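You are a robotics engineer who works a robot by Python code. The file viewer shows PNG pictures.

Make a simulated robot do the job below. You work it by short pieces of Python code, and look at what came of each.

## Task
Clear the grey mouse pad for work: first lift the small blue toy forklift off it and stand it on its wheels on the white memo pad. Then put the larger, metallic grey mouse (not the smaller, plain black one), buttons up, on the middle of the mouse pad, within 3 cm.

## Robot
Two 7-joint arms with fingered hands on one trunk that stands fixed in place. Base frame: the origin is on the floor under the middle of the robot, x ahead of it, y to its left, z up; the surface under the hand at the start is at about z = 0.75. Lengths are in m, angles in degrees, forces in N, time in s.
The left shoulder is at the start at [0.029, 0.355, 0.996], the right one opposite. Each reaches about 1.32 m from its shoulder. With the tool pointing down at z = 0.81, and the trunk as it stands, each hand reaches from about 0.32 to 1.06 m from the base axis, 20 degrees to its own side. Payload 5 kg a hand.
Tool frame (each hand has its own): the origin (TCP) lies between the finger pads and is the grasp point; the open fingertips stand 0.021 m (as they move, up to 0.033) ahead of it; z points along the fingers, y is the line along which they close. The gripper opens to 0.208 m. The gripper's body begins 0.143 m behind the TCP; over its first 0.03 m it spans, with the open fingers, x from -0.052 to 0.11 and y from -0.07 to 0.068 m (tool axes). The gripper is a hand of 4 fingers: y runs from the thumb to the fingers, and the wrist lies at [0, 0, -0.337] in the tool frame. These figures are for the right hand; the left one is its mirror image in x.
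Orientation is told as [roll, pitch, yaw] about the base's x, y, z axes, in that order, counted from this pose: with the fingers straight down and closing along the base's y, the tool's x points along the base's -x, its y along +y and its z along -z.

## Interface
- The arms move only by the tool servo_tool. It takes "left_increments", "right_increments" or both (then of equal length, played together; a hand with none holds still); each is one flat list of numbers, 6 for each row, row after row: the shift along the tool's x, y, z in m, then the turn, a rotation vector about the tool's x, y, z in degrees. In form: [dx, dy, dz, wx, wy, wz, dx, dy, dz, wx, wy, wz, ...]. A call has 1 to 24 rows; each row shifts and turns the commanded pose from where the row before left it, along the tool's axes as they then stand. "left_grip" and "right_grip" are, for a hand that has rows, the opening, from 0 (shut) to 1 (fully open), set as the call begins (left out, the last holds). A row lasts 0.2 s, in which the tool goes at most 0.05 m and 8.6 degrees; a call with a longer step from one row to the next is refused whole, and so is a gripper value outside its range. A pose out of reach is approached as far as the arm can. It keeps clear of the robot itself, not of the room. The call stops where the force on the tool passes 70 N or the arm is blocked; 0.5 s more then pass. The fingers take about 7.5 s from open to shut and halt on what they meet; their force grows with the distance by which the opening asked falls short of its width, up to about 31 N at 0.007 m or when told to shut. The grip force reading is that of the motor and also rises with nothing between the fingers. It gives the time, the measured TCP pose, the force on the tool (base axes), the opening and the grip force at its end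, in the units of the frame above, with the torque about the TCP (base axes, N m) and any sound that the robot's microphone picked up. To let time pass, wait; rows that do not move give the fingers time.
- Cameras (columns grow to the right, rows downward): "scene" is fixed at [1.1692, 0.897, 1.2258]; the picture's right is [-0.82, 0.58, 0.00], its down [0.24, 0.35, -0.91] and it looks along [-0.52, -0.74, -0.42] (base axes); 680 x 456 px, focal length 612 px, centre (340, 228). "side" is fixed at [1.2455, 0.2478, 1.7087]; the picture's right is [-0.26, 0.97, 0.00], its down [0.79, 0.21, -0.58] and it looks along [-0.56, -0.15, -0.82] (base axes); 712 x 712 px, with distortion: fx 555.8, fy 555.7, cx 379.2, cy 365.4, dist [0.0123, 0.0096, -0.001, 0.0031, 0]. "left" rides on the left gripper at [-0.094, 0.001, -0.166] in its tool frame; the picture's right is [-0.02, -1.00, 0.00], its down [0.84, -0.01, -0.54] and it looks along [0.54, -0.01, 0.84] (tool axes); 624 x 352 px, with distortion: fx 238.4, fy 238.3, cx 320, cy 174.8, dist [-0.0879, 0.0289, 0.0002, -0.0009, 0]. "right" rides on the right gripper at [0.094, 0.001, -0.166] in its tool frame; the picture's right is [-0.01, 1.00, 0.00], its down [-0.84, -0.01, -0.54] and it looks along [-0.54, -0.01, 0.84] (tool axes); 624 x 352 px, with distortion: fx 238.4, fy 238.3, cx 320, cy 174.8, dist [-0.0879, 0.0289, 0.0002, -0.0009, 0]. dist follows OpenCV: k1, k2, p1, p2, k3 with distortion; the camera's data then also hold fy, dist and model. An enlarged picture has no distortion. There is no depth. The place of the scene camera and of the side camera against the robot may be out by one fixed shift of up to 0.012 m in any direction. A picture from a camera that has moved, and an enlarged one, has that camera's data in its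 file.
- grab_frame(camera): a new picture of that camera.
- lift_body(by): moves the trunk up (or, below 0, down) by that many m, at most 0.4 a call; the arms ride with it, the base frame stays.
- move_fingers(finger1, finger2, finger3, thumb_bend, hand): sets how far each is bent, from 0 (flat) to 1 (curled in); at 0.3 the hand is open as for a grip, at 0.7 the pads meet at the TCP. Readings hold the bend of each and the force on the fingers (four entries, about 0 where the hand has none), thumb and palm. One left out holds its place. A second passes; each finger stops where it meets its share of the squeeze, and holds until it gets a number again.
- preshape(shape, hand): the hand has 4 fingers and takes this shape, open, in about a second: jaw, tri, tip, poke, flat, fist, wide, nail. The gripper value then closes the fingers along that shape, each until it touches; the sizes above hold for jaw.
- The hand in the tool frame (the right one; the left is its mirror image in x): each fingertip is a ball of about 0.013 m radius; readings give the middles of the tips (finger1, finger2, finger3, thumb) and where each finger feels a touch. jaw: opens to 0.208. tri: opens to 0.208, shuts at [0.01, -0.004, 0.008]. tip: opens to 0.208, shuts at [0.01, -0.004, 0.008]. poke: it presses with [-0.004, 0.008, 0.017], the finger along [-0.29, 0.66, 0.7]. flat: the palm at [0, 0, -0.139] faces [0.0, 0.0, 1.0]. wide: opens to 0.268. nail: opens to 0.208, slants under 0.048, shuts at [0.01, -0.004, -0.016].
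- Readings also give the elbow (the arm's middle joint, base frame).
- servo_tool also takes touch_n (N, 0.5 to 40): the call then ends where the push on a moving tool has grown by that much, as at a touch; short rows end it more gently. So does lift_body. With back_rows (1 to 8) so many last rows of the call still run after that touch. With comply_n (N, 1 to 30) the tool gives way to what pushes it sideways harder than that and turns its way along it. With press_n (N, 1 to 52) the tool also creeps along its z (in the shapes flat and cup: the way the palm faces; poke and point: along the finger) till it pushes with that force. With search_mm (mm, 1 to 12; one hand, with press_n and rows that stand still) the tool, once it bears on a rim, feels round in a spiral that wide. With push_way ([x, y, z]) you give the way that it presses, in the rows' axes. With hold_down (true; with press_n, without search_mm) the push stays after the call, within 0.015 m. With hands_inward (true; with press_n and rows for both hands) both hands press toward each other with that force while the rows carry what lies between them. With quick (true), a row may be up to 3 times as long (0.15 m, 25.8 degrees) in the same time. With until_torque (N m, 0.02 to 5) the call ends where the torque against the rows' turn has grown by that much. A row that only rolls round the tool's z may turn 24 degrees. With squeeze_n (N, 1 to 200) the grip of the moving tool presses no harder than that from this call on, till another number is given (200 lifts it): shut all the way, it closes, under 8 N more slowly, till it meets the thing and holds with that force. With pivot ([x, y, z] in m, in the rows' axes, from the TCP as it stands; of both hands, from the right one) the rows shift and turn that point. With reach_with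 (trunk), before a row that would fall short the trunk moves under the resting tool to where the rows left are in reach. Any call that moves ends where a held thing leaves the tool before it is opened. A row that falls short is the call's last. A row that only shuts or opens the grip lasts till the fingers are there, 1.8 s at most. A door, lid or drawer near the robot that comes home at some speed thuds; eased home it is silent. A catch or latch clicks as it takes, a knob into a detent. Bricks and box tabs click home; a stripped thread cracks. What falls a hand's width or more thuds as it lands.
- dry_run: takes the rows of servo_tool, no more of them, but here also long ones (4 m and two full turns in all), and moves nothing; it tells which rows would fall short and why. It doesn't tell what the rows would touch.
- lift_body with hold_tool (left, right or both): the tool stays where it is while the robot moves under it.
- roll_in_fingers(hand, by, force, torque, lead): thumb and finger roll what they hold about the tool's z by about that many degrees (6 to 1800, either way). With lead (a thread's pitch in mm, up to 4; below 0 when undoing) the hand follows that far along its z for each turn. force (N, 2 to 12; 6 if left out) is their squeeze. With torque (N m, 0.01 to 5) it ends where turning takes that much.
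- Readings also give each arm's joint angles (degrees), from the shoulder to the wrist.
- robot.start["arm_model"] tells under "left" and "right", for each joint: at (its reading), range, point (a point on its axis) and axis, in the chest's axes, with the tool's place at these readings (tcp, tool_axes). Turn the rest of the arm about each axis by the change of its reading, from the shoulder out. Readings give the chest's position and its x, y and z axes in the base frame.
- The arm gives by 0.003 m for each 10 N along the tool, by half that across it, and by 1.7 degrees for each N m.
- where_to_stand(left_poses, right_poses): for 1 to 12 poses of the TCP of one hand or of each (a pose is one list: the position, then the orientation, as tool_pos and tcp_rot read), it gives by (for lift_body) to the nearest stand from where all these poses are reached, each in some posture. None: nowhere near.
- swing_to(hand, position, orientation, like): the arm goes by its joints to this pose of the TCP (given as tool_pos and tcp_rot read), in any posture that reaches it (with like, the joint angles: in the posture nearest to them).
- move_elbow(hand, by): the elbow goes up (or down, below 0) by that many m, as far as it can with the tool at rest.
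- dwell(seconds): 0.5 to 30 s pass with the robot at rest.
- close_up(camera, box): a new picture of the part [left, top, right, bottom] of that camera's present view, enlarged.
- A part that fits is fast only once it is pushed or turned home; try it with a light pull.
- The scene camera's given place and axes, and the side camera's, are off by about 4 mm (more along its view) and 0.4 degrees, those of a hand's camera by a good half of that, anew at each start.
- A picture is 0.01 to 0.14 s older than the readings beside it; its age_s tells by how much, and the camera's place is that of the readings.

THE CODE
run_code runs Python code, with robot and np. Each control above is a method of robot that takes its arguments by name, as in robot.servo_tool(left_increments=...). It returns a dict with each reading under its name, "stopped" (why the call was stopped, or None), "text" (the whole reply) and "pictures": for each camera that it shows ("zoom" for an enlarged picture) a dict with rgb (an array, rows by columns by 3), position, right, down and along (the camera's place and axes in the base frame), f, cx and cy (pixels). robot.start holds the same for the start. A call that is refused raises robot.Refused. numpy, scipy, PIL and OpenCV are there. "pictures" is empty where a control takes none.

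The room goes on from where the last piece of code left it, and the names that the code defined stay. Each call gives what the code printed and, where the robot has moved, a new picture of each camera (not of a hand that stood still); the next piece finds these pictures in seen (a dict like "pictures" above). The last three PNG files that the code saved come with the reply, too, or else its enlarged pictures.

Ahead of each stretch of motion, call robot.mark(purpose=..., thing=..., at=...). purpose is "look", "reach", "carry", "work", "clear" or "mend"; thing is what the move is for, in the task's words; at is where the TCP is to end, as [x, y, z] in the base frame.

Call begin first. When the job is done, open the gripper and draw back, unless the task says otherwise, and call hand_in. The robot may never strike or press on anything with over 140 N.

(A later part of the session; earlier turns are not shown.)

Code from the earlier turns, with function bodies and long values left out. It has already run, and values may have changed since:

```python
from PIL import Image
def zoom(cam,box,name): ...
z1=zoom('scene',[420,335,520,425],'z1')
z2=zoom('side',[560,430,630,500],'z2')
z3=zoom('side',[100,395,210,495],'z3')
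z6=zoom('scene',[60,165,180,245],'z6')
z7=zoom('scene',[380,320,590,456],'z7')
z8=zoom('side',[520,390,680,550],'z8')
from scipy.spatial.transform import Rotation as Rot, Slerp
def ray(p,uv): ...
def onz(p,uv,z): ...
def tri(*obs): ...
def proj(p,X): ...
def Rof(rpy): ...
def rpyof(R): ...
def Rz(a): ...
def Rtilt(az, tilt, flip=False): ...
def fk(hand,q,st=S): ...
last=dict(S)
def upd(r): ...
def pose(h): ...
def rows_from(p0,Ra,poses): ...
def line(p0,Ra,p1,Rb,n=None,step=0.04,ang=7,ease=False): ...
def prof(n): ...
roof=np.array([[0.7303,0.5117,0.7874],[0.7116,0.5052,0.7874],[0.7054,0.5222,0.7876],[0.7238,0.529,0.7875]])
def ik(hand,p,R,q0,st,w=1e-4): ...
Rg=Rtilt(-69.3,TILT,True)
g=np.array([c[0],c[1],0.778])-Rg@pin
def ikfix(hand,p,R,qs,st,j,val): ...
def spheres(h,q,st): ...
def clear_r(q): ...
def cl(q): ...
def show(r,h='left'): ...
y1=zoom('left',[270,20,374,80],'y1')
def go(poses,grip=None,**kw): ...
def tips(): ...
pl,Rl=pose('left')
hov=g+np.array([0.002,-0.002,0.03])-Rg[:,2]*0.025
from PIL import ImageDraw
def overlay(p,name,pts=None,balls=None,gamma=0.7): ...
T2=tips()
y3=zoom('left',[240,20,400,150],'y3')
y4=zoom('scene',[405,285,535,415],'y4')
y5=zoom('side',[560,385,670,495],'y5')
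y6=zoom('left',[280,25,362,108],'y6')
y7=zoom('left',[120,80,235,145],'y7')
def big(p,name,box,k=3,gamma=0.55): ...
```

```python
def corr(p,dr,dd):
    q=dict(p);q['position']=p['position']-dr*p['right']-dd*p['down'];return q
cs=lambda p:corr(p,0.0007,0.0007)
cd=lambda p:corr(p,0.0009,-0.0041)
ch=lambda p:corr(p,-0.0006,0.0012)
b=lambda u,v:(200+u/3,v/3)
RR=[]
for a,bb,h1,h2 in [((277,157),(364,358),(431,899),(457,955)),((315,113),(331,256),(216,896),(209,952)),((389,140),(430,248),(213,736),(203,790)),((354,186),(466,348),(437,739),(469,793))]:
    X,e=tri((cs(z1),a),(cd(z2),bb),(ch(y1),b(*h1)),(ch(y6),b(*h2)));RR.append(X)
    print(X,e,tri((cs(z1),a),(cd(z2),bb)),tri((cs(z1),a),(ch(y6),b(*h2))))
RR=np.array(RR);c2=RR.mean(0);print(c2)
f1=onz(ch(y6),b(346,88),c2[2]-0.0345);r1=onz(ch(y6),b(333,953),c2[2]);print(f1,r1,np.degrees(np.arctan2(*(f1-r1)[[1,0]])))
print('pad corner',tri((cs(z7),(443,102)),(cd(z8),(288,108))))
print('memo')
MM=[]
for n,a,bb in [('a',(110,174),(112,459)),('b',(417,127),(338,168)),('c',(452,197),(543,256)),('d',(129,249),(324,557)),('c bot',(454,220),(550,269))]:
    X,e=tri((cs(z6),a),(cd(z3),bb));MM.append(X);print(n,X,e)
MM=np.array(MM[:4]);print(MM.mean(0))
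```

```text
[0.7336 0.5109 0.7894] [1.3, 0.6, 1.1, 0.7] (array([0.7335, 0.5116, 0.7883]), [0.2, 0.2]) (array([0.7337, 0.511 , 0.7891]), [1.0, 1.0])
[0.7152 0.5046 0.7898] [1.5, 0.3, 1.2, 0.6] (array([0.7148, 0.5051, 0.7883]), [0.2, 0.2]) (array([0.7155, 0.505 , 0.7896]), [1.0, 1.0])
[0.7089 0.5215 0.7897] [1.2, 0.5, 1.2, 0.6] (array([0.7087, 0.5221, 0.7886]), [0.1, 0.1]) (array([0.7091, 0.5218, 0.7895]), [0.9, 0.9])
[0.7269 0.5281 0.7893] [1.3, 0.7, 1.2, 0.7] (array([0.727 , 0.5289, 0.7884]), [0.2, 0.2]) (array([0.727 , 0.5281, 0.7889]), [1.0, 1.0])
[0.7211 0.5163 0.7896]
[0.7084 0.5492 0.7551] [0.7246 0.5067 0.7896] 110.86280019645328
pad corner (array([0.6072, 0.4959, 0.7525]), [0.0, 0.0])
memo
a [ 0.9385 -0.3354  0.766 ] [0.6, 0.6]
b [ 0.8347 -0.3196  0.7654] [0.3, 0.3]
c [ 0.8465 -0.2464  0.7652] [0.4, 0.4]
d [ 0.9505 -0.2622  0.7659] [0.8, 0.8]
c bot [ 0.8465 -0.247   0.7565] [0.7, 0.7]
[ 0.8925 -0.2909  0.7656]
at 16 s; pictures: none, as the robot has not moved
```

```python
pin=np.array([-0.0292,0,0.008])
G=np.array([0.7212,0.516,0.778]); g=G-Rg@pin
robot.mark(purpose='reach',thing='small blue toy forklift',at=[float(x) for x in g])
pl,Rl=pose('left')
r=go(line(pl,Rl,g,Rg,n=7,ease=True),grip=0.19)
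print(tips(),tips()[[0,3]].mean(0))
y3=zoom('left',[250,70,390,160],'y3');overlay(ch(y3),'y3',RR,tips())
y5=zoom('side',[550,410,640,500],'y5');overlay(cd(y5),'y5',RR,tips())
```

```text
stopped: None t 17.5
time: 17.5
left_tool_pos: [0.7245, 0.5006, 0.8008]
left_tcp_rot: [-0.2, 37.6, 110.6]
left_force: [-0.8, -0.5, 0.4]
left_wrist_torque: [0.06, 0.01, -0.02]
left_opening: 0.0399
left_finger_force: 0.1
left_shape: jaw
left_bend: [0.62, 0.62, 0.62, 0.62]
left_finger forces: [0.0, 0.0, 0.1, 0.0, 0.0, 0.0]
left_fingertips: [[-0.0291, 0.0328, 0.0077], [0.0284, 0.033, 0.0075], [0.0286, -0.0323, 0.008], [-0.0292, -0.0322, 0.0074]]
left_joint angles: [92.9, 73.9, -82.8, 95.9, -61.0, 72.4, 40.3]
left_elbow: [0.2075, 0.8374, 1.0027]
left joints allow a turn about the tool's z of: [210.0, -130.0]
trunk travel left (down, up): [-0.374, 0.247]
chest position: [0.0082, -0.0007, 0.9961]
chest axes: [[0.9993, 0.0, -0.0362], [0.0, 1.0, 0.0], [0.0362, 0.0, 0.9993]]
target [0.7276 0.4991 0.8023] [ -0.   38.  110.7]
[[0.6874 0.5062 0.7769]
 [0.7032 0.4636 0.8121]
 [0.7644 0.4863 0.812 ]
 [0.7481 0.5294 0.7772]] [0.7177 0.5178 0.777 ]
y3 {'position': array([0.6599, 0.6657, 0.8769]), 'right': array([ 0.9312,  0.3646, -0.0068]), 'down': array([ 0.1294, -0.3127,  0.941 ]), 'along': array([ 0.341 , -0.8771, -0.3383]), 'f': 901.6, 'cx': 311.6, 'cy': 406.1, 'age_s': 0.039, 'rgb': (350, 624, 3)}
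y5 {'position': array([1.2455, 0.2478, 1.7087]), 'right': array([-0.255 ,  0.9669,  0.    ]), 'down': array([ 0.789 ,  0.2081, -0.578 ]), 'along': array([-0.5589, -0.1474, -0.816 ]), 'f': 4408.2, 'cx': -1345.0, 'cy': -353.1, 'age_s': 0.049, 'rgb': (712, 712, 3)}
at 18 s; pictures: scene, left, side, y3.png, y5.png
```

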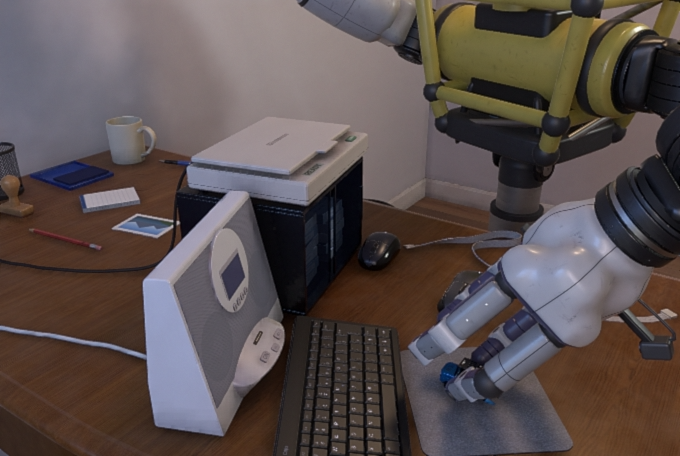

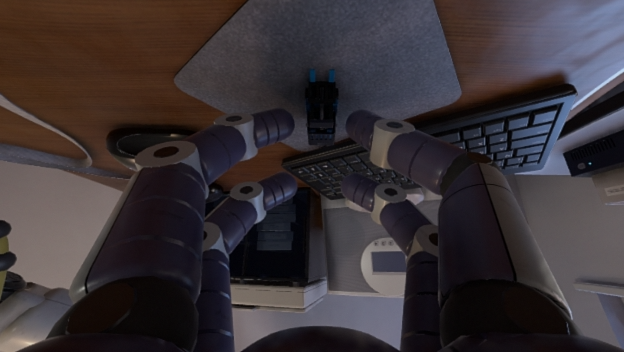

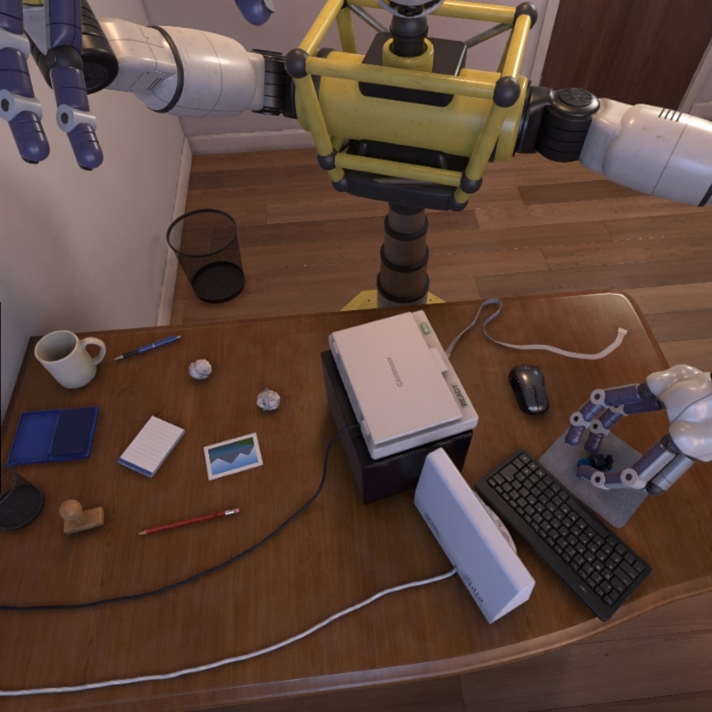

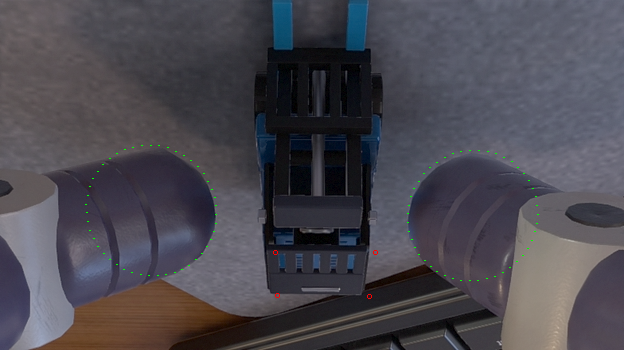

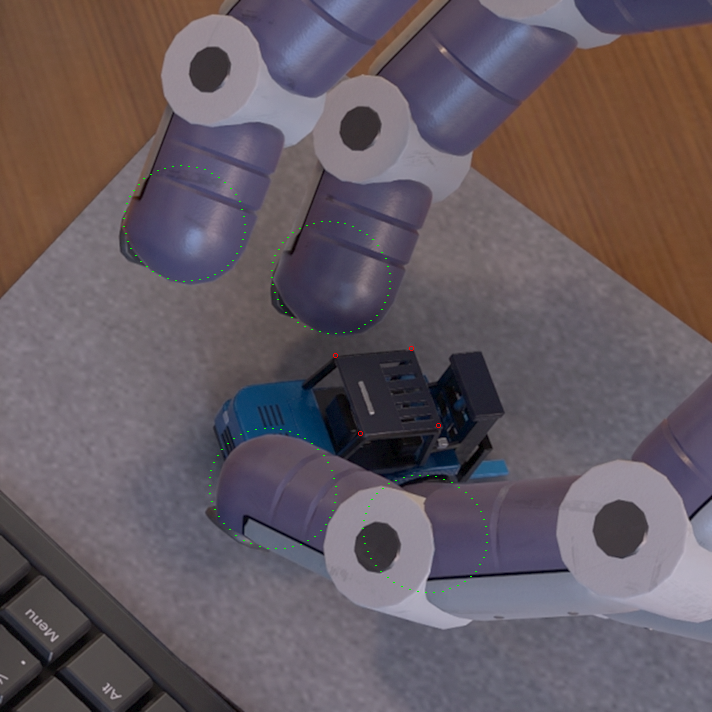

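```python
pl,Rl=pose('left')
p1=pl+[0.0016,-0.0016,0.0003]
r=go([(p1,Rl)]*8,grip=0.0,squeeze_n=14)
print(tips(),tips()[[0,3]].mean(0))
y3=zoom('left',[250,60,390,160],'y3');overlay(ch(y3),'y3',RR,tips())
y5=zoom('side',[550,410,640,500],'y5');overlay(cd(y5),'y5',RR,tips())
```

```text
stopped: None t 19.6
time: 19.6
left_tool_pos: [0.7261, 0.4996, 0.8022]
left_tcp_rot: [-0.2, 37.6, 110.6]
left_force: [0.4, -0.3, 1.0]
left_mean force: [0.02, -0.02, 0.27]
left_wrist_torque: [0.01, 0.01, 0.02]
left_opening: 0.0097
left_finger_force: 7.5
left_shape: jaw
left_bend: [0.66, 0.7, 0.7, 0.67]
left_finger forces: [0.3, 0.1, 0.0, 0.0, 0.0, 0.0]
left_fingertips: [[-0.0288, 0.0227, 0.0087], [0.0298, 0.0126, 0.009], [0.0291, -0.01, 0.0083], [-0.0287, -0.0214, 0.008]]
left_touch: [[-0.0338, 0.0128, 0.0138], -, -, -]
left_joint angles: [92.9, 73.6, -82.8, 95.7, -61.1, 72.4, 40.4]
left_elbow: [0.2083, 0.834, 1.0029]
left joints allow a turn about the tool's z of: [210.0, -130.0]
trunk travel left (down, up): [-0.374, 0.247]
chest position: [0.0083, -0.0007, 0.9961]
chest axes: [[0.9993, 0.0, -0.0363], [0.0, 1.0, 0.0], [0.0363, 0.0, 0.9993]]
target [0.7261 0.499  0.8011] [ -0.2  37.6 110.6]
[[0.6987 0.508  0.7777]
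 [0.7246 0.4679 0.8132]
 [0.7454 0.4768 0.8134]
 [0.7399 0.5239 0.7784]] [0.7193 0.5159 0.778 ]
y3 {'position': array([0.6631, 0.6644, 0.8759]), 'right': array([ 0.9312,  0.3643, -0.0073]), 'down': array([ 0.1297, -0.3126,  0.941 ]), 'along': array([ 0.3405, -0.8773, -0.3384]), 'f': 808.7, 'cx': 311.4, 'cy': 400.4, 'age_s': 0.037, 'rgb': (350, 624, 3)}
y5 {'position': array([1.2455, 0.2478, 1.7087]), 'right': array([-0.255 ,  0.9669,  0.    ]), 'down': array([ 0.789 ,  0.2081, -0.578 ]), 'along': array([-0.5589, -0.1474, -0.816 ]), 'f': 4408.2, 'cx': -1345.0, 'cy': -353.1, 'age_s': 0.106, 'rgb': (712, 712, 3)}
at 20 s; pictures: scene, left, side, y3.png, y5.png
```

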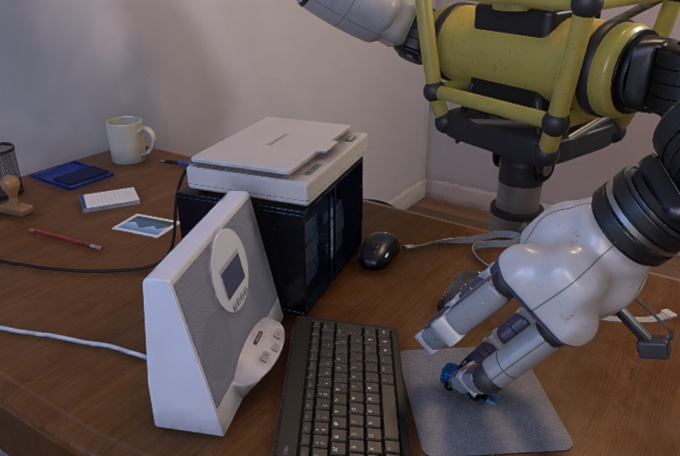

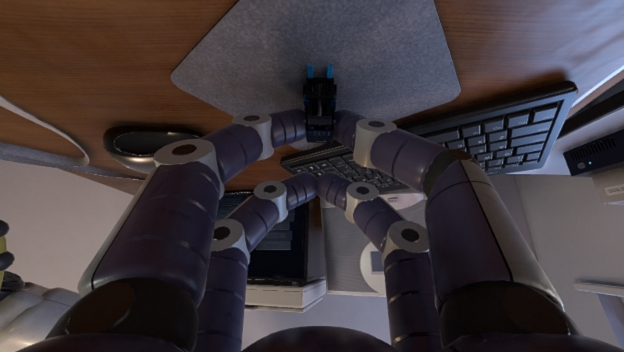

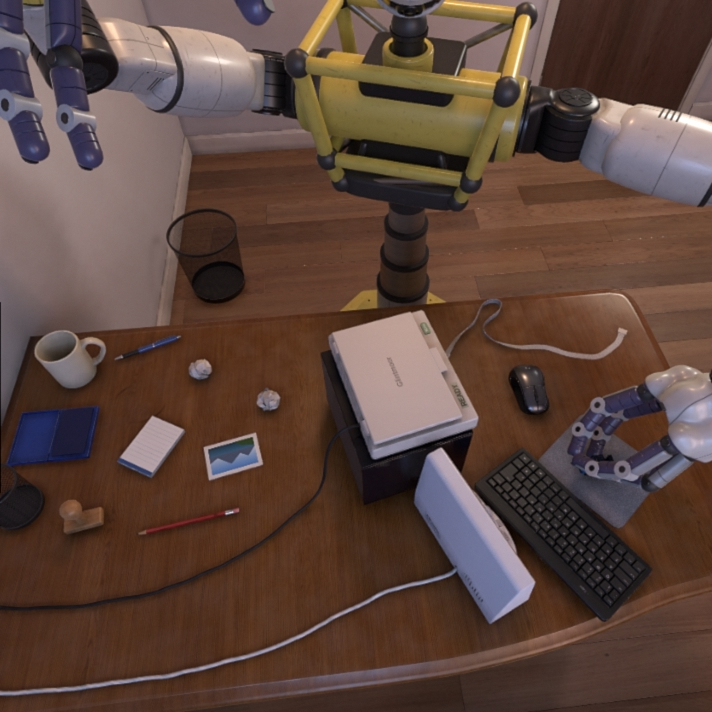

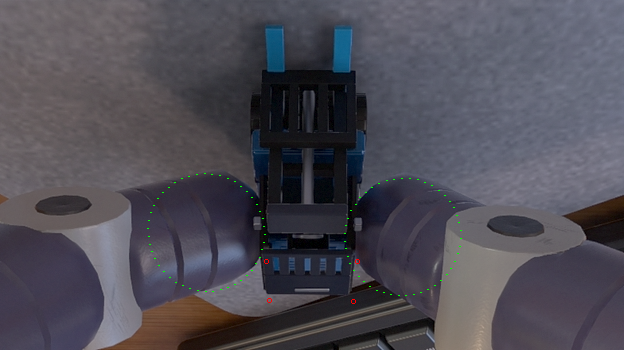

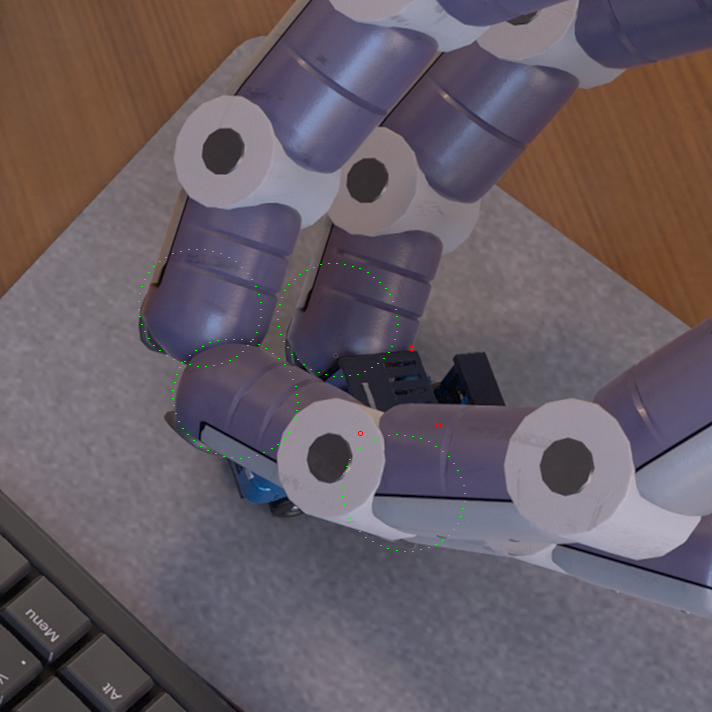

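```python
show(robot.dwell(seconds=1.0))
```

```text
stopped: None t 21.3
time: 21.3
left_tool_pos: [0.7261, 0.5007, 0.8033]
left_tcp_rot: [-0.2, 37.6, 110.6]
left_force: [0.0, -0.1, 1.2]
left_mean force: [0.3, -0.16, 1.03]
left_wrist_torque: [0.04, 0.06, -0.05]
left_opening: 0.0077
left_finger_force: 6.2
left_shape: jaw
left_bend: [0.68, 0.7, 0.71, 0.67]
left_finger forces: [5.3, 0.1, 0.0, 0.0, 5.0, 0.0]
left_fingertips: [[-0.0303, 0.0184, 0.0085], [0.0295, 0.0124, 0.0071], [0.0283, -0.0083, 0.009], [-0.0293, -0.0178, 0.0081]]
left_touch: [[-0.0324, 0.0116, 0.0094], -, -, [-0.0314, -0.0093, 0.0085]]
left_joint angles: [93.0, 73.6, -82.7, 95.7, -61.1, 72.5, 40.4]
left_elbow: [0.2075, 0.8342, 1.0049]
trunk travel left (down, up): [-0.374, 0.247]
chest position: [0.0083, -0.0007, 0.9961]
chest axes: [[0.9993, 0.0, -0.0362], [0.0, 1.0, 0.0], [0.0362, 0.0, 0.9993]]
at 21 s; pictures: scene, side
```

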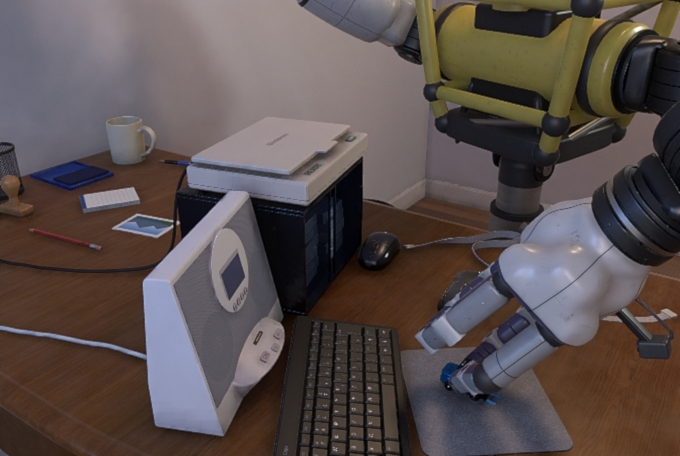

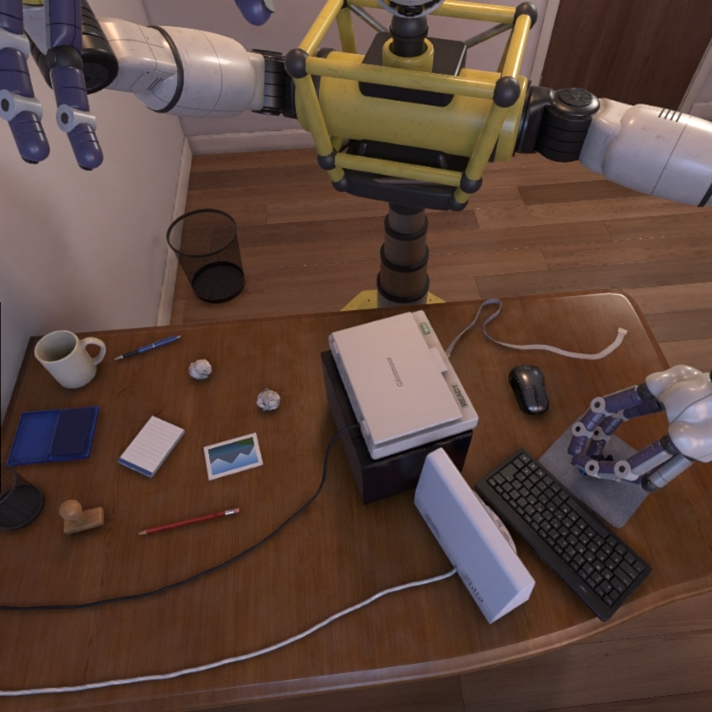

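```python
pg,Rgr=pose('left'); Tg=tips()
ya=zoom('left',[250,60,390,160],'ya');overlay(ch(ya),'ya',RR,tips())
robot.mark(purpose='carry',thing='small blue toy forklift',at=[0.905,-0.304,0.816])
show(robot.lift_body(by=0.2))
yb=zoom('left',[250,60,390,160],'yb');overlay(ch(yb),'yb',None,tips())
```

```text
ya {'position': array([0.663 , 0.6639, 0.8774]), 'right': array([ 0.9313,  0.3642, -0.0061]), 'down': array([ 0.1288, -0.3135,  0.9408]), 'along': array([ 0.3408, -0.877 , -0.3389]), 'f': 808.7, 'cx': 311.4, 'cy': 400.4, 'age_s': 0.048, 'rgb': (350, 624, 3)}
stopped: None t 24.3
time: 24.3
left_tool_pos: [0.7263, 0.4985, 1.0028]
left_tcp_rot: [-0.1, 37.6, 110.6]
left_force: [0.2, -0.1, -0.8]
left_wrist_torque: [0.0, 0.02, -0.02]
left_opening: 0.0076
left_finger_force: 6.6
left_shape: jaw
left_bend: [0.68, 0.7, 0.71, 0.67]
left_finger forces: [4.9, 0.0, 0.0, 0.1, 5.0, 0.0]
left_fingertips: [[-0.0303, 0.0184, 0.0085], [0.0295, 0.0124, 0.0071], [0.0283, -0.0083, 0.009], [-0.0293, -0.0178, 0.0081]]
left_touch: [[-0.0321, 0.0113, 0.0088], -, -, [-0.0329, -0.0095, 0.0091]]
left_joint angles: [68.3, 69.5, -53.5, 94.3, -69.3, 80.3, 43.8]
left_elbow: [0.2225, 0.8211, 1.1398]
trunk travel left (down, up): [-0.574, 0.047]
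chest position: [0.0, -0.0004, 1.1967]
chest axes: [[1.0, 0.0, -0.0009], [0.0, 1.0, 0.0], [0.0009, 0.0, 1.0]]
yb {'position': array([0.6647, 0.6623, 1.077 ]), 'right': array([ 0.9322,  0.362 , -0.0079]), 'down': array([ 0.1294, -0.3129,  0.941 ]), 'along': array([ 0.3381, -0.8781, -0.3385]), 'f': 808.7, 'cx': 311.4, 'cy': 400.4, 'age_s': 0.054, 'rgb': (350, 624, 3)}
at 24 s; pictures: scene, right, left, side, ya.png, yb.png
```

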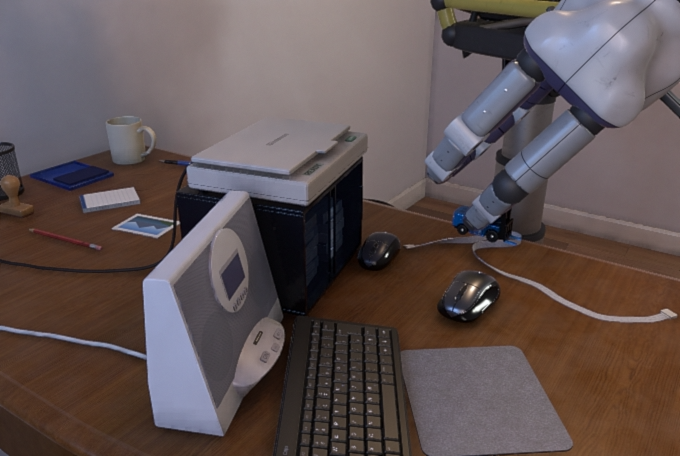

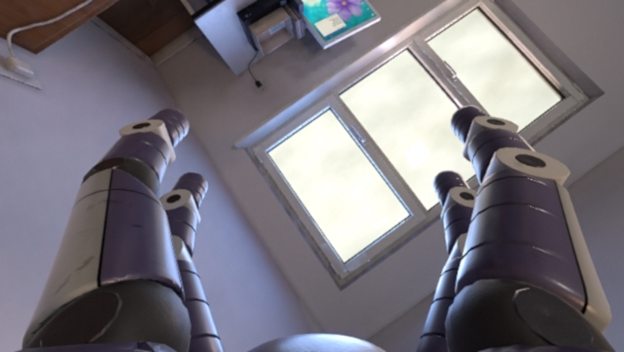

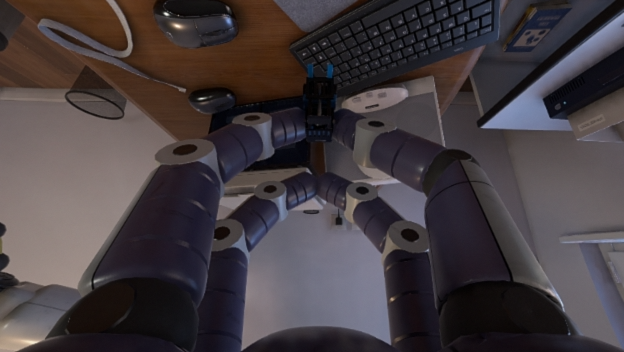

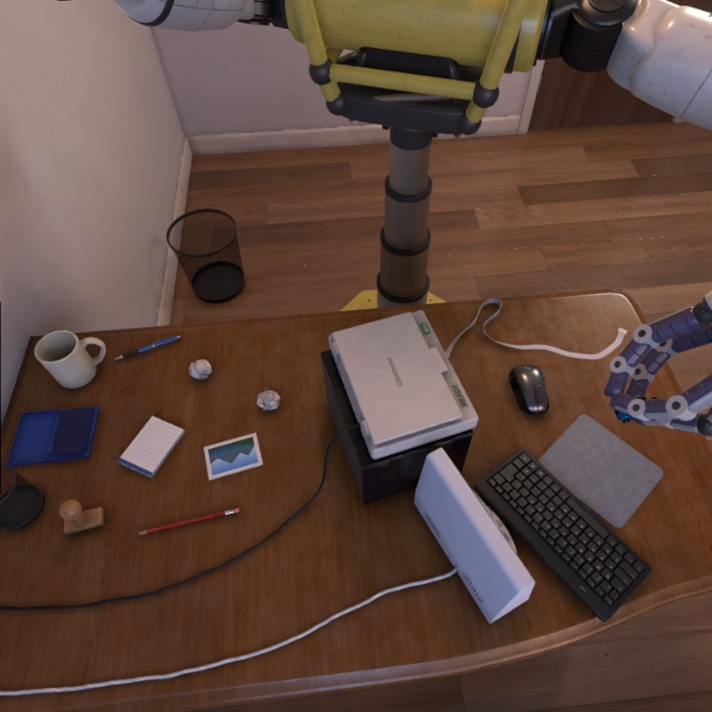

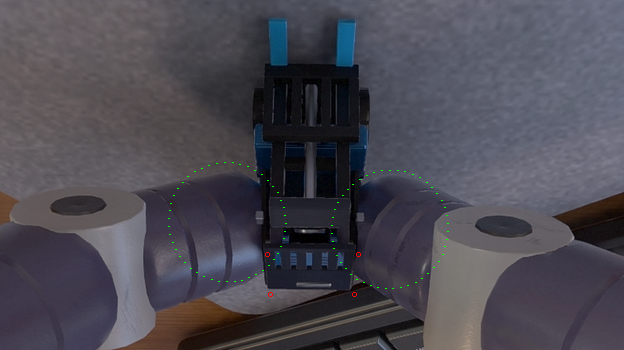

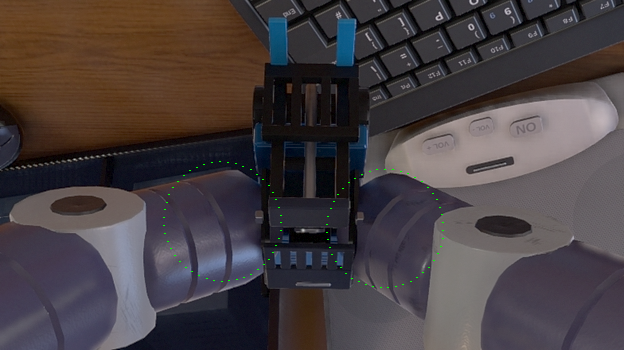

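```python
w1=zoom('side',[520,390,680,550],'w1'); w2=zoom('left',[140,0,255,62],'w2')
from scipy.interpolate import CubicSpline
ref=Rgr.T@(np.array([0.7208,0.5163,0.7528])-pg); print('ref',ref)
def curve(pts,Rs,n,off=np.zeros(3)):
    pts=np.array(pts,float);s=np.r_[0,np.cumsum(np.linalg.norm(np.diff(pts,axis=0),axis=1))];s/=s[-1]
    cs_=CubicSpline(s,pts,bc_type='natural');sl=Slerp([0,1],Rot.from_matrix(Rs))
    return [(cs_(t)-sl(t).as_matrix()@off,sl(t).as_matrix()) for t in prof(n)]
pl,Rl=pose('left')
Rm=Rz(25)@Rgr
path=curve([pl+Rl@ref,[0.735,0.37,1.015],[0.775,0.12,1.03],[0.825,-0.09,1.005],[0.875,-0.245,0.915]],[Rl,Rm],24,ref)
for p,R in path[::2]: print(p+R@ref)
d=robot.dry_run(left_increments=rows_from(pl,Rl,path));print(d['text'])
if d['text'].startswith('every row'):
    r=go(path)
```

```text
w1 {'position': array([1.2455, 0.2478, 1.7087]), 'right': array([-0.255 ,  0.9669,  0.    ]), 'down': array([ 0.789 ,  0.2081, -0.578 ]), 'along': array([-0.5589, -0.1474, -0.816 ]), 'f': 2479.7, 'cx': -621.4, 'cy': -109.6, 'age_s': 0.098, 'rgb': (712, 712, 3)}
w2 {'position': array([0.6647, 0.6623, 1.077 ]), 'right': array([ 0.9322,  0.362 , -0.0079]), 'down': array([ 0.1294, -0.3129,  0.941 ]), 'along': array([ 0.3381, -0.8781, -0.3385]), 'f': 1173.4, 'cx': 948.2, 'cy': 919.6, 'age_s': 0.054, 'rgb': (350, 624, 3)}
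ref [-0.0439 -0.0004  0.03  ]
[0.7219 0.503  0.958 ]
[0.7269 0.4473 0.9856]
[0.734  0.379  1.0123]
[0.7429 0.3083 1.0272]
[0.754  0.2354 1.0321]
[0.767  0.1612 1.0313]
[0.7818 0.0868 1.0291]
[0.7981 0.0135 1.0253]
[ 0.8159 -0.0571  1.0145]
[ 0.8348 -0.1233  0.9914]
[ 0.8547 -0.1852  0.9562]
[ 0.8716 -0.2351  0.922 ]
every row is in reach
left fingertips at the last pose, as now bent (base frame): [[0.863, -0.257, 0.942], [0.9, -0.285, 0.977], [0.915, -0.27, 0.976], [0.889, -0.231, 0.942]]
stopped: None t 29.7
time: 29.7
left_tool_pos: [0.8903, -0.2559, 0.9676]
left_tcp_rot: [-0.2, 37.7, 135.7]
left_force: [-0.7, -0.4, 0.6]
left_wrist_torque: [0.02, -0.05, 0.0]
left_opening: 0.007
left_finger_force: 6.5
left_shape: jaw
left_bend: [0.68, 0.7, 0.71, 0.67]
left_finger forces: [10.5, 0.0, 0.0, 0.0, 10.5, 0.0]
left_fingertips: [[-0.0303, 0.0184, 0.0085], [0.0286, 0.012, 0.0079], [0.0283, -0.0083, 0.009], [-0.0288, -0.0169, 0.0074]]
left_touch: [[-0.0315, 0.01, 0.007], -, -, [-0.0316, -0.0093, 0.0074]]
left_joint angles: [84.1, -2.4, -75.6, 66.4, -116.6, 66.3, 114.4]
left_elbow: [0.5253, 0.2979, 1.1494]
left joints allow a turn about the tool's z of: [290.0, -80.0]
trunk travel left (down, up): [-0.574, 0.047]
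chest position: [0.0, -0.0003, 1.1968]
chest axes: [[1.0, 0.0001, -0.0008], [-0.0001, 1.0, -0.0001], [0.0008, 0.0001, 1.0]]
target [ 0.8864 -0.2569  0.9655] [ -0.2  37.6 135.6]
at 30 s; pictures: scene, left, side, w1.png, w2.png
```

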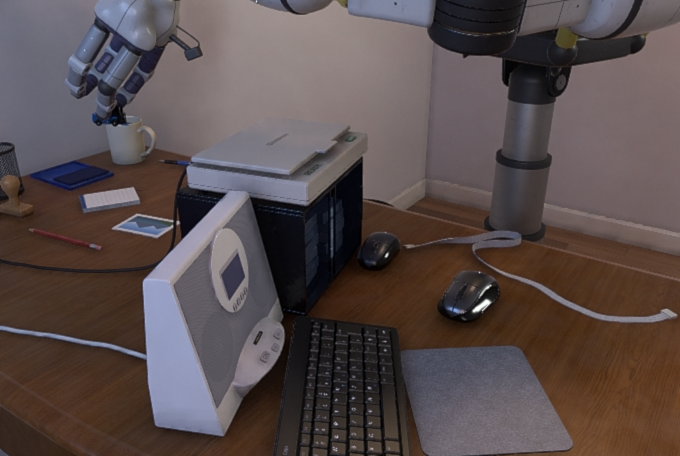

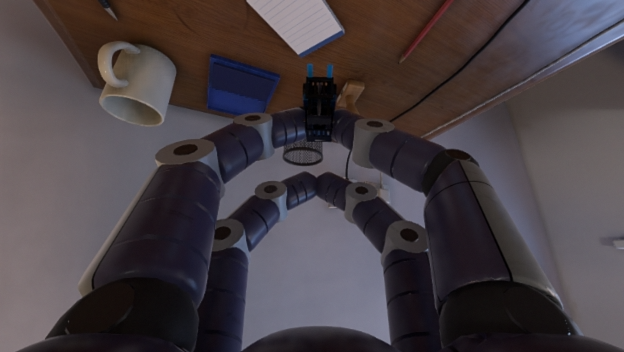

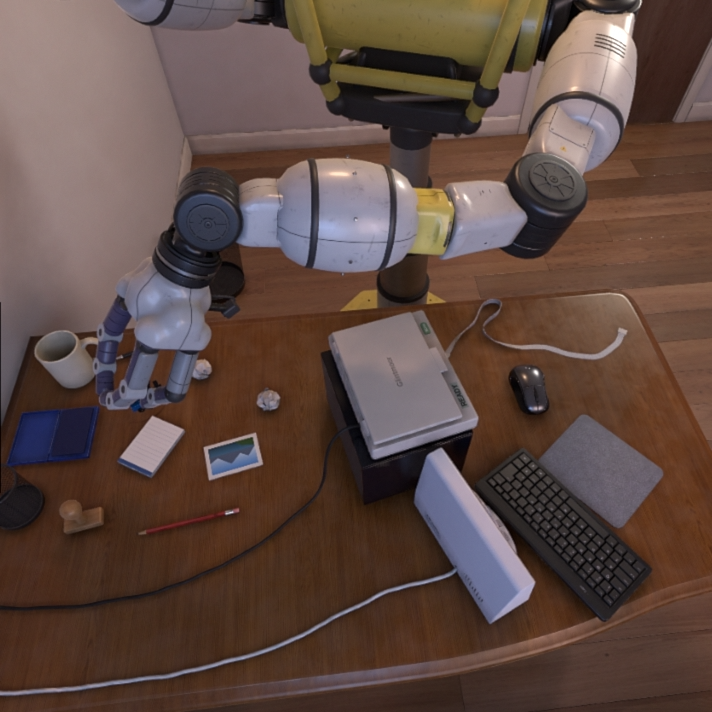

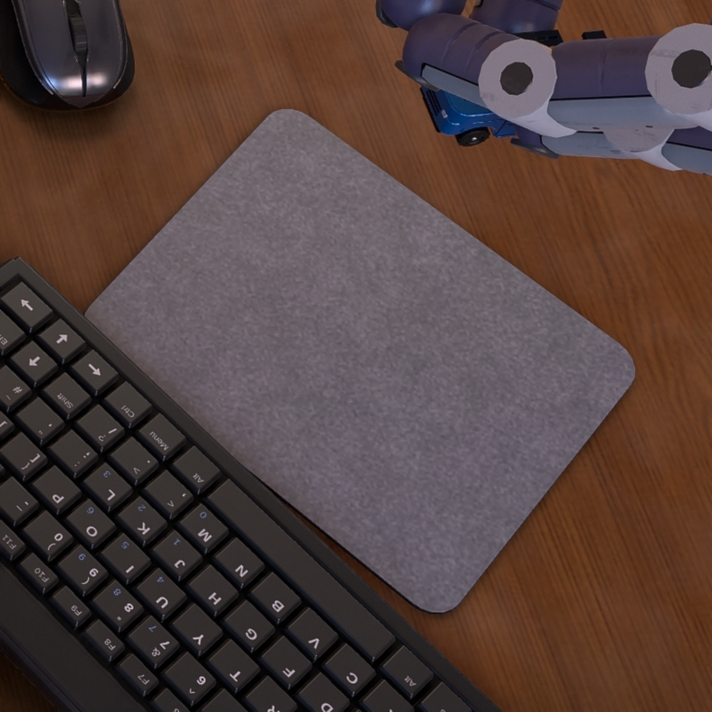

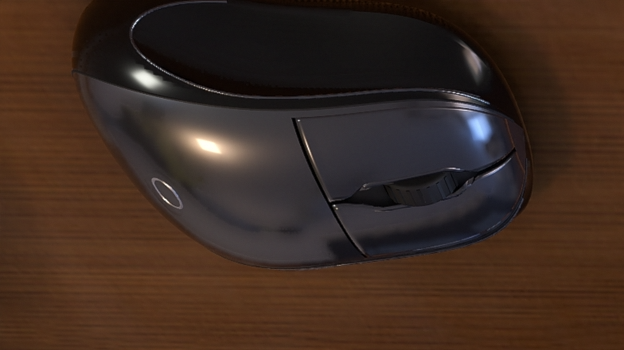

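```python
yc=zoom('left',[250,60,390,160],'yc')
yd=zoom('left',[230,0,370,70],'yd');overlay(ch(yd),'yd',MM)
ye=zoom('scene',[60,80,160,150],'ye')
pl,Rl=pose('left')
MC=MM.mean(0)
q=np.array(last['left_joint angles'])
sc=np.array([[0.693,0.016,0.966],[0.8798,0.1422,0.966],[0.78,0.283,0.966],[0.5928,0.1562,0.966]])
SP=np.array([sc[0]+a*(sc[1]-sc[0])+b_*(sc[3]-sc[0]) for a in np.linspace(0,1,15) for b_ in np.linspace(0,1,15)])
def scl(q):
    pts=fk('left',q,last)[2];A=np.linspace(pts[3],pts[5],20)
    return np.linalg.norm(A[:,None]-SP[None],axis=2).min()-0.09
for p,R in line(pl,Rl,MC-Rm@ref,Rm):
    q,e=ik('left',p,R,q,last);print(q.round(),fk('left',q,last)[2][[3,5]].ravel(),scl(q))
```

```text
yc {'position': array([ 0.7618, -0.135 ,  1.0413]), 'right': array([ 0.6879,  0.7258, -0.0047]), 'down': array([ 0.249 , -0.23  ,  0.9407]), 'along': array([ 0.6817, -0.6483, -0.339 ]), 'f': 808.7, 'cx': 311.4, 'cy': 400.4, 'age_s': 0.024, 'rgb': (350, 624, 3)}
yd {'position': array([ 0.7618, -0.135 ,  1.0413]), 'right': array([ 0.6879,  0.7258, -0.0047]), 'down': array([ 0.249 , -0.23  ,  0.9407]), 'along': array([ 0.6817, -0.6483, -0.339 ]), 'f': 1011.9, 'cx': 401.1, 'cy': 791.8, 'age_s': 0.024, 'rgb': (350, 624, 3)}
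ye {'position': array([1.1692, 0.897 , 1.2258]), 'right': array([-0.8168,  0.5769,  0.    ]), 'down': array([ 0.2443,  0.3459, -0.9059]), 'along': array([-0.5226, -0.7399, -0.4235]), 'f': 3988.2, 'cx': 1838.3, 'cy': 964.1, 'age_s': 0.067, 'rgb': (456, 680, 3)}
[  82.   -4.  -77.   64. -118.   64.  114.] [ 0.5225  0.2867  1.1345  0.7455 -0.1245  1.1965] 0.09651759521817924
[  80.   -5.  -78.   62. -119.   61.  114.] [ 0.5179  0.273   1.1167  0.749  -0.1362  1.1588] 0.0726000684520405
[  78.   -7.  -79.   58. -120.   59.  113.] [ 0.5119  0.2574  1.0994  0.7526 -0.1479  1.121 ] 0.050280062588655555
[  76.   -9.  -80.   55. -121.   56.  112.] [ 0.5044  0.2394  1.0828  0.7561 -0.1597  1.0832] 0.030987902609973667
at 30 s; pictures: yc.png, yd.png, ye.png
```

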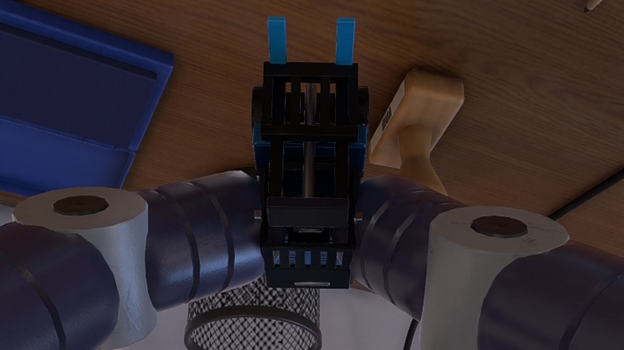

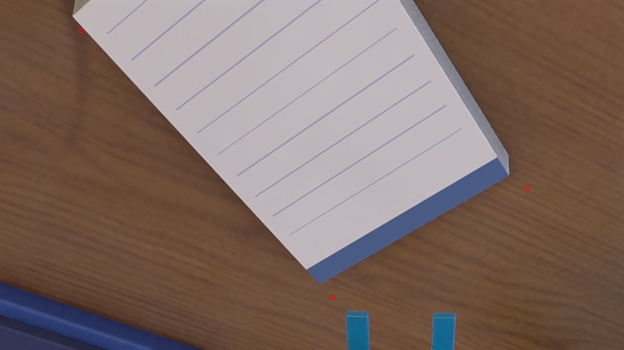

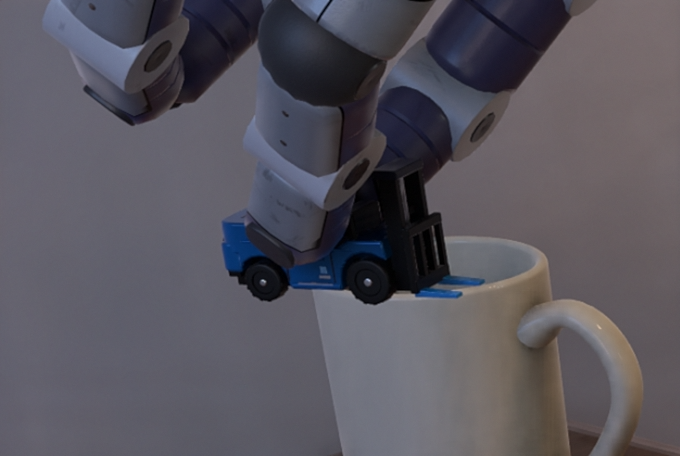

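```python
for i,(uv,sd,scn) in zip([0,3,1],[((319,284),(112,459),(110,174)),((509,175),(324,557),(129,249)),((73,15),(338,168),(417,127))]):
    print(MM[i],onz(ch(yd),uv,0.759)-MM[i],tri((ch(yd),uv),(cd(z3),sd)))
dM=np.mean([onz(ch(yd),uv,0.76)-MM[i] for i,uv in [(0,(319,284)),(3,(509,175)),(1,(73,15))]],0)
MC=MM.mean(0)+dM;print('MC',MC)
robot.mark(purpose='carry',thing='small blue toy forklift',at=[float(x) for x in MC-Rm@ref])
show(robot.move_elbow(hand='left',by=0.08))
pl,Rl=pose('left')
path=curve([pl+Rl@ref,MC+[-0.002,0.008,0.07],MC+[0,0,0.02]],[Rl,Rm],9,ref)
r=go(path)
print(scl(np.array(last['left_joint angles'])))
ye=zoom('scene',[60,155,160,225],'ye')
yd=zoom('left',[210,20,430,160],'yd')
```

```text
[ 0.9385 -0.3354  0.766 ] [-0.0028 -0.0042 -0.007 ] (array([ 0.9356, -0.3396,  0.7591]), [0.1, 0.1])
[ 0.9505 -0.2622  0.7659] [-0.0028 -0.0047 -0.0069] (array([ 0.9475, -0.2664,  0.7591]), [0.4, 0.4])
[ 0.8347 -0.3196  0.7654] [-0.0018 -0.0023 -0.0064] (array([ 0.8325, -0.3217,  0.7606]), [0.7, 0.7])
MC [ 0.8896 -0.294   0.7599]
stopped: None t 31.0
time: 31.0
left_tool_pos: [0.8903, -0.2545, 0.9685]
left_tcp_rot: [-0.3, 37.8, 135.6]
left_force: [0.1, 0.1, 0.1]
left_wrist_torque: [-0.03, -0.01, -0.05]
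left_opening: 0.0071
left_finger_force: 5.6
left_shape: jaw
left_bend: [0.68, 0.7, 0.71, 0.67]
left_finger forces: [9.6, 0.0, 0.0, 0.0, 9.3, 0.1]
left_fingertips: [[-0.0303, 0.0184, 0.0085], [0.0286, 0.012, 0.0079], [0.0283, -0.0083, 0.009], [-0.0288, -0.0169, 0.0074]]
left_touch: [[-0.0301, 0.011, 0.0075], -, -, [-0.0311, -0.0089, 0.0072]]
left_joint angles: [94.4, -1.1, -92.0, 66.6, -102.6, 55.7, 118.8]
left_elbow: [0.5278, 0.3084, 1.234]
trunk travel left (down, up): [-0.574, 0.047]
chest position: [0.0001, -0.0001, 1.1943]
chest axes: [[1.0, 0.0002, -0.0007], [-0.0002, 1.0, 0.0], [0.0007, 0.0, 1.0]]
stopped: None t 33.3
time: 33.3
left_tool_pos: [0.9003, -0.3094, 0.8293]
left_tcp_rot: [-0.2, 37.7, 135.6]
left_force: [0.6, 0.0, -0.7]
left_wrist_torque: [-0.03, -0.04, 0.0]
left_opening: 0.0049
left_finger_force: 6.7
left_shape: jaw
left_bend: [0.68, 0.7, 0.71, 0.68]
left_finger forces: [7.1, 0.0, 0.1, 0.0, 6.9, 0.1]
left_fingertips: [[-0.0303, 0.0184, 0.0085], [0.0294, 0.0127, 0.0087], [0.0283, -0.0083, 0.009], [-0.0294, -0.0183, 0.0076]]
left_touch: [[-0.0305, 0.0114, 0.0082], -, -, [-0.031, -0.0085, 0.0072]]
left_joint angles: [85.5, -8.9, -95.6, 55.2, -107.5, 48.7, 117.3]
left_elbow: [0.5185, 0.24, 1.1535]
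left joints allow a turn about the tool's z of: [290.0, -60.0]
trunk travel left (down, up): [-0.574, 0.047]
chest position: [0.0002, 0.0, 1.1945]
chest axes: [[1.0, 0.0, -0.0009], [0.0, 1.0, -0.0001], [0.0009, 0.0001, 1.0]]
target [ 0.9009 -0.3059  0.8304] [ -0.2  37.6 135.6]
0.06700846384319603
ye {'position': array([1.1692, 0.897 , 1.2258]), 'right': array([-0.8168,  0.5769,  0.    ]), 'down': array([ 0.2443,  0.3459, -0.9059]), 'along': array([-0.5226, -0.7399, -0.4235]), 'f': 3988.2, 'cx': 1838.3, 'cy': 475.5, 'age_s': 0.062, 'rgb': (456, 680, 3)}
yd {'position': array([ 0.7729, -0.1877,  0.9048]), 'right': array([ 0.6883,  0.7254, -0.0063]), 'down': array([ 0.2488, -0.2279,  0.9414]), 'along': array([ 0.6814, -0.6495, -0.3374]), 'f': 564.2, 'cx': 311.2, 'cy': 385.2, 'age_s': 0.053, 'rgb': (350, 624, 3)}
at 33 s; pictures: scene, left, side, ye.png, yd.png
```

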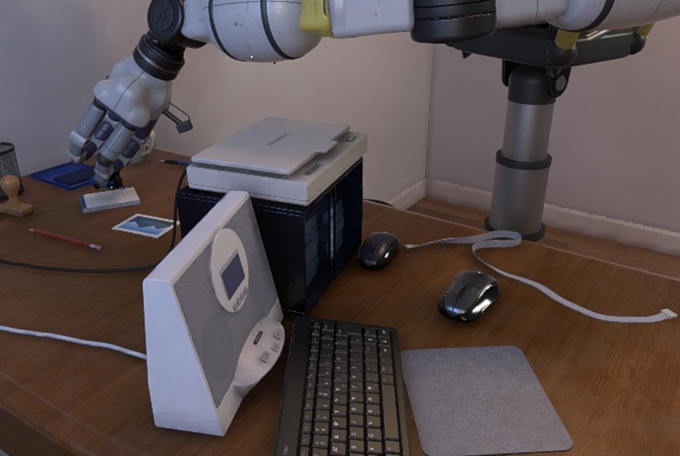

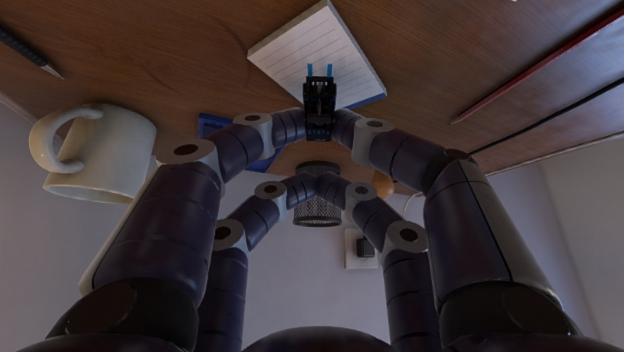

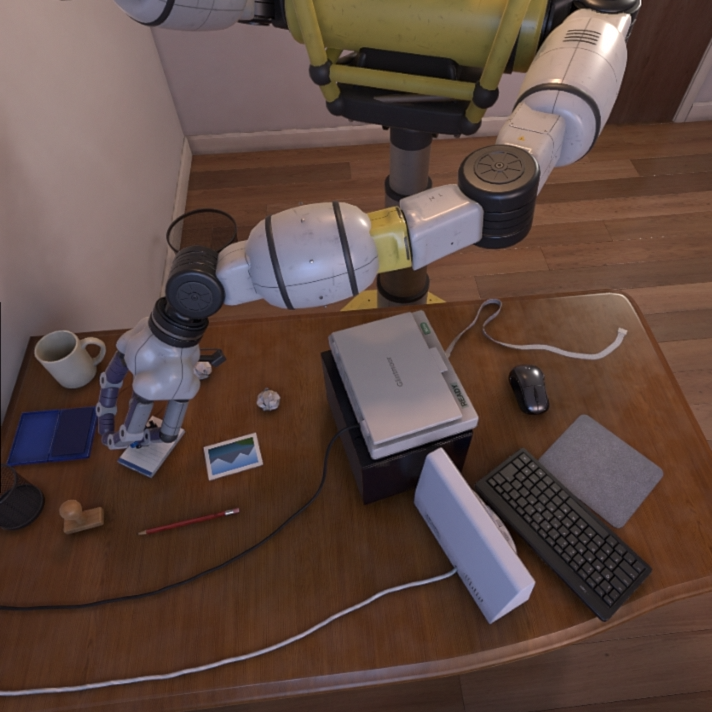

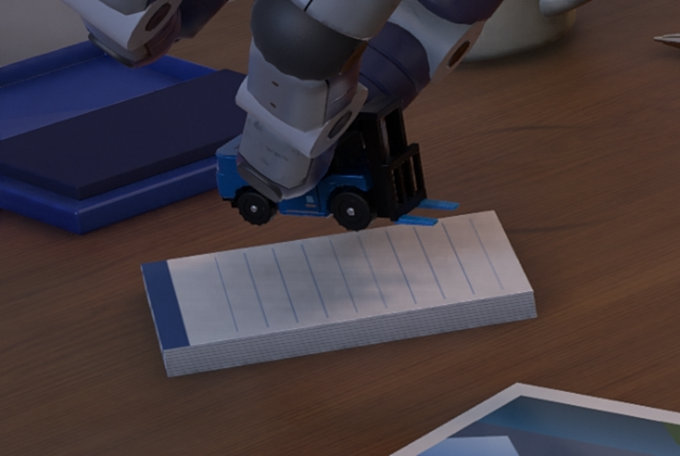

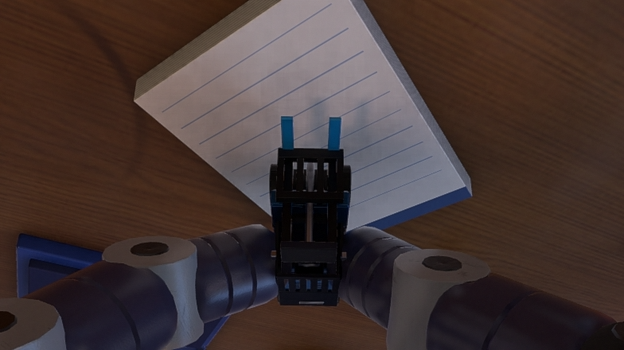

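```python
pl,Rl=pose('left')
print(pl+Rl@ref,(onz(ch(yd),(134,101),0.7595)+onz(ch(yd),(472,196),0.7595))/2)
dz=[0.005,0.010,0.014,0.0165,0.018,0.0195,0.021,0.0225,0.024]
r=go([(pl+np.array([0.0005,0.002,0])*min(1,z/0.012)-[0,0,z],Rl) for z in dz],touch_n=2.5)
pl,Rl=pose('left');print(pl+Rl@ref)
ye=zoom('scene',[60,155,160,225],'ye')
yd=zoom('left',[210,20,430,160],'yd')
```

```text
[ 0.889  -0.2976  0.7788] [ 0.8907 -0.2952  0.7595]
stopped: stopped in row 8 (left hand): the force on the tool changed by as much as was asked; the commanded pose now lies on the row's line, as far along as the tool got t 35.4
time: 35.4
left_tool_pos: [0.9005, -0.3048, 0.8105]
left_tcp_rot: [-0.4, 37.6, 135.7]
left_force: [-0.5, 0.6, 1.4]
left_wrist_torque: [0.03, -0.01, -0.02]
left_opening: 0.0052
left_finger_force: 8.4
left_shape: jaw
left_bend: [0.68, 0.7, 0.71, 0.68]
left_finger forces: [8.4, 0.0, 0.0, 0.0, 8.7, 0.1]
left_fingertips: [[-0.0303, 0.0184, 0.0085], [0.0294, 0.0127, 0.0087], [0.0283, -0.0083, 0.009], [-0.029, -0.0169, 0.0081]]
left_touch: [[-0.0315, 0.0115, 0.0079], -, -, [-0.0307, -0.0091, 0.0083]]
left_joint angles: [84.2, -8.7, -96.1, 55.0, -108.2, 47.8, 117.2]
left_elbow: [0.513, 0.2409, 1.1374]
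left joints allow a turn about the tool's z of: [290.0, -60.0]
trunk travel left (down, up): [-0.573, 0.048]
chest position: [0.0001, -0.0001, 1.1945]
chest axes: [[1.0, 0.0, -0.0008], [0.0, 1.0, 0.0], [0.0008, 0.0, 1.0]]
stopped in row 8 (left hand): the force on the tool changed by as much as was asked; the commanded pose now lies on the row's line, as far along as the tool got
target [ 0.9008 -0.3074  0.8053] [ -0.2  37.7 135.6]
[ 0.8892 -0.2928  0.76  ]
ye {'position': array([1.1692, 0.897 , 1.2258]), 'right': array([-0.8168,  0.5769,  0.    ]), 'down': array([ 0.2443,  0.3459, -0.9059]), 'along': array([-0.5226, -0.7399, -0.4235]), 'f': 3988.2, 'cx': 1838.3, 'cy': 475.5, 'age_s': 0.103, 'rgb': (456, 680, 3)}
yd {'position': array([ 0.7727, -0.1828,  0.8849]), 'right': array([ 0.6891,  0.7246, -0.0056]), 'down': array([ 0.2491, -0.2296,  0.9408]), 'along': array([ 0.6804, -0.6498, -0.3388]), 'f': 564.2, 'cx': 311.2, 'cy': 385.2, 'age_s': 0.057, 'rgb': (350, 624, 3)}
at 36 s; pictures: scene, left, side, ye.png, yd.png
```

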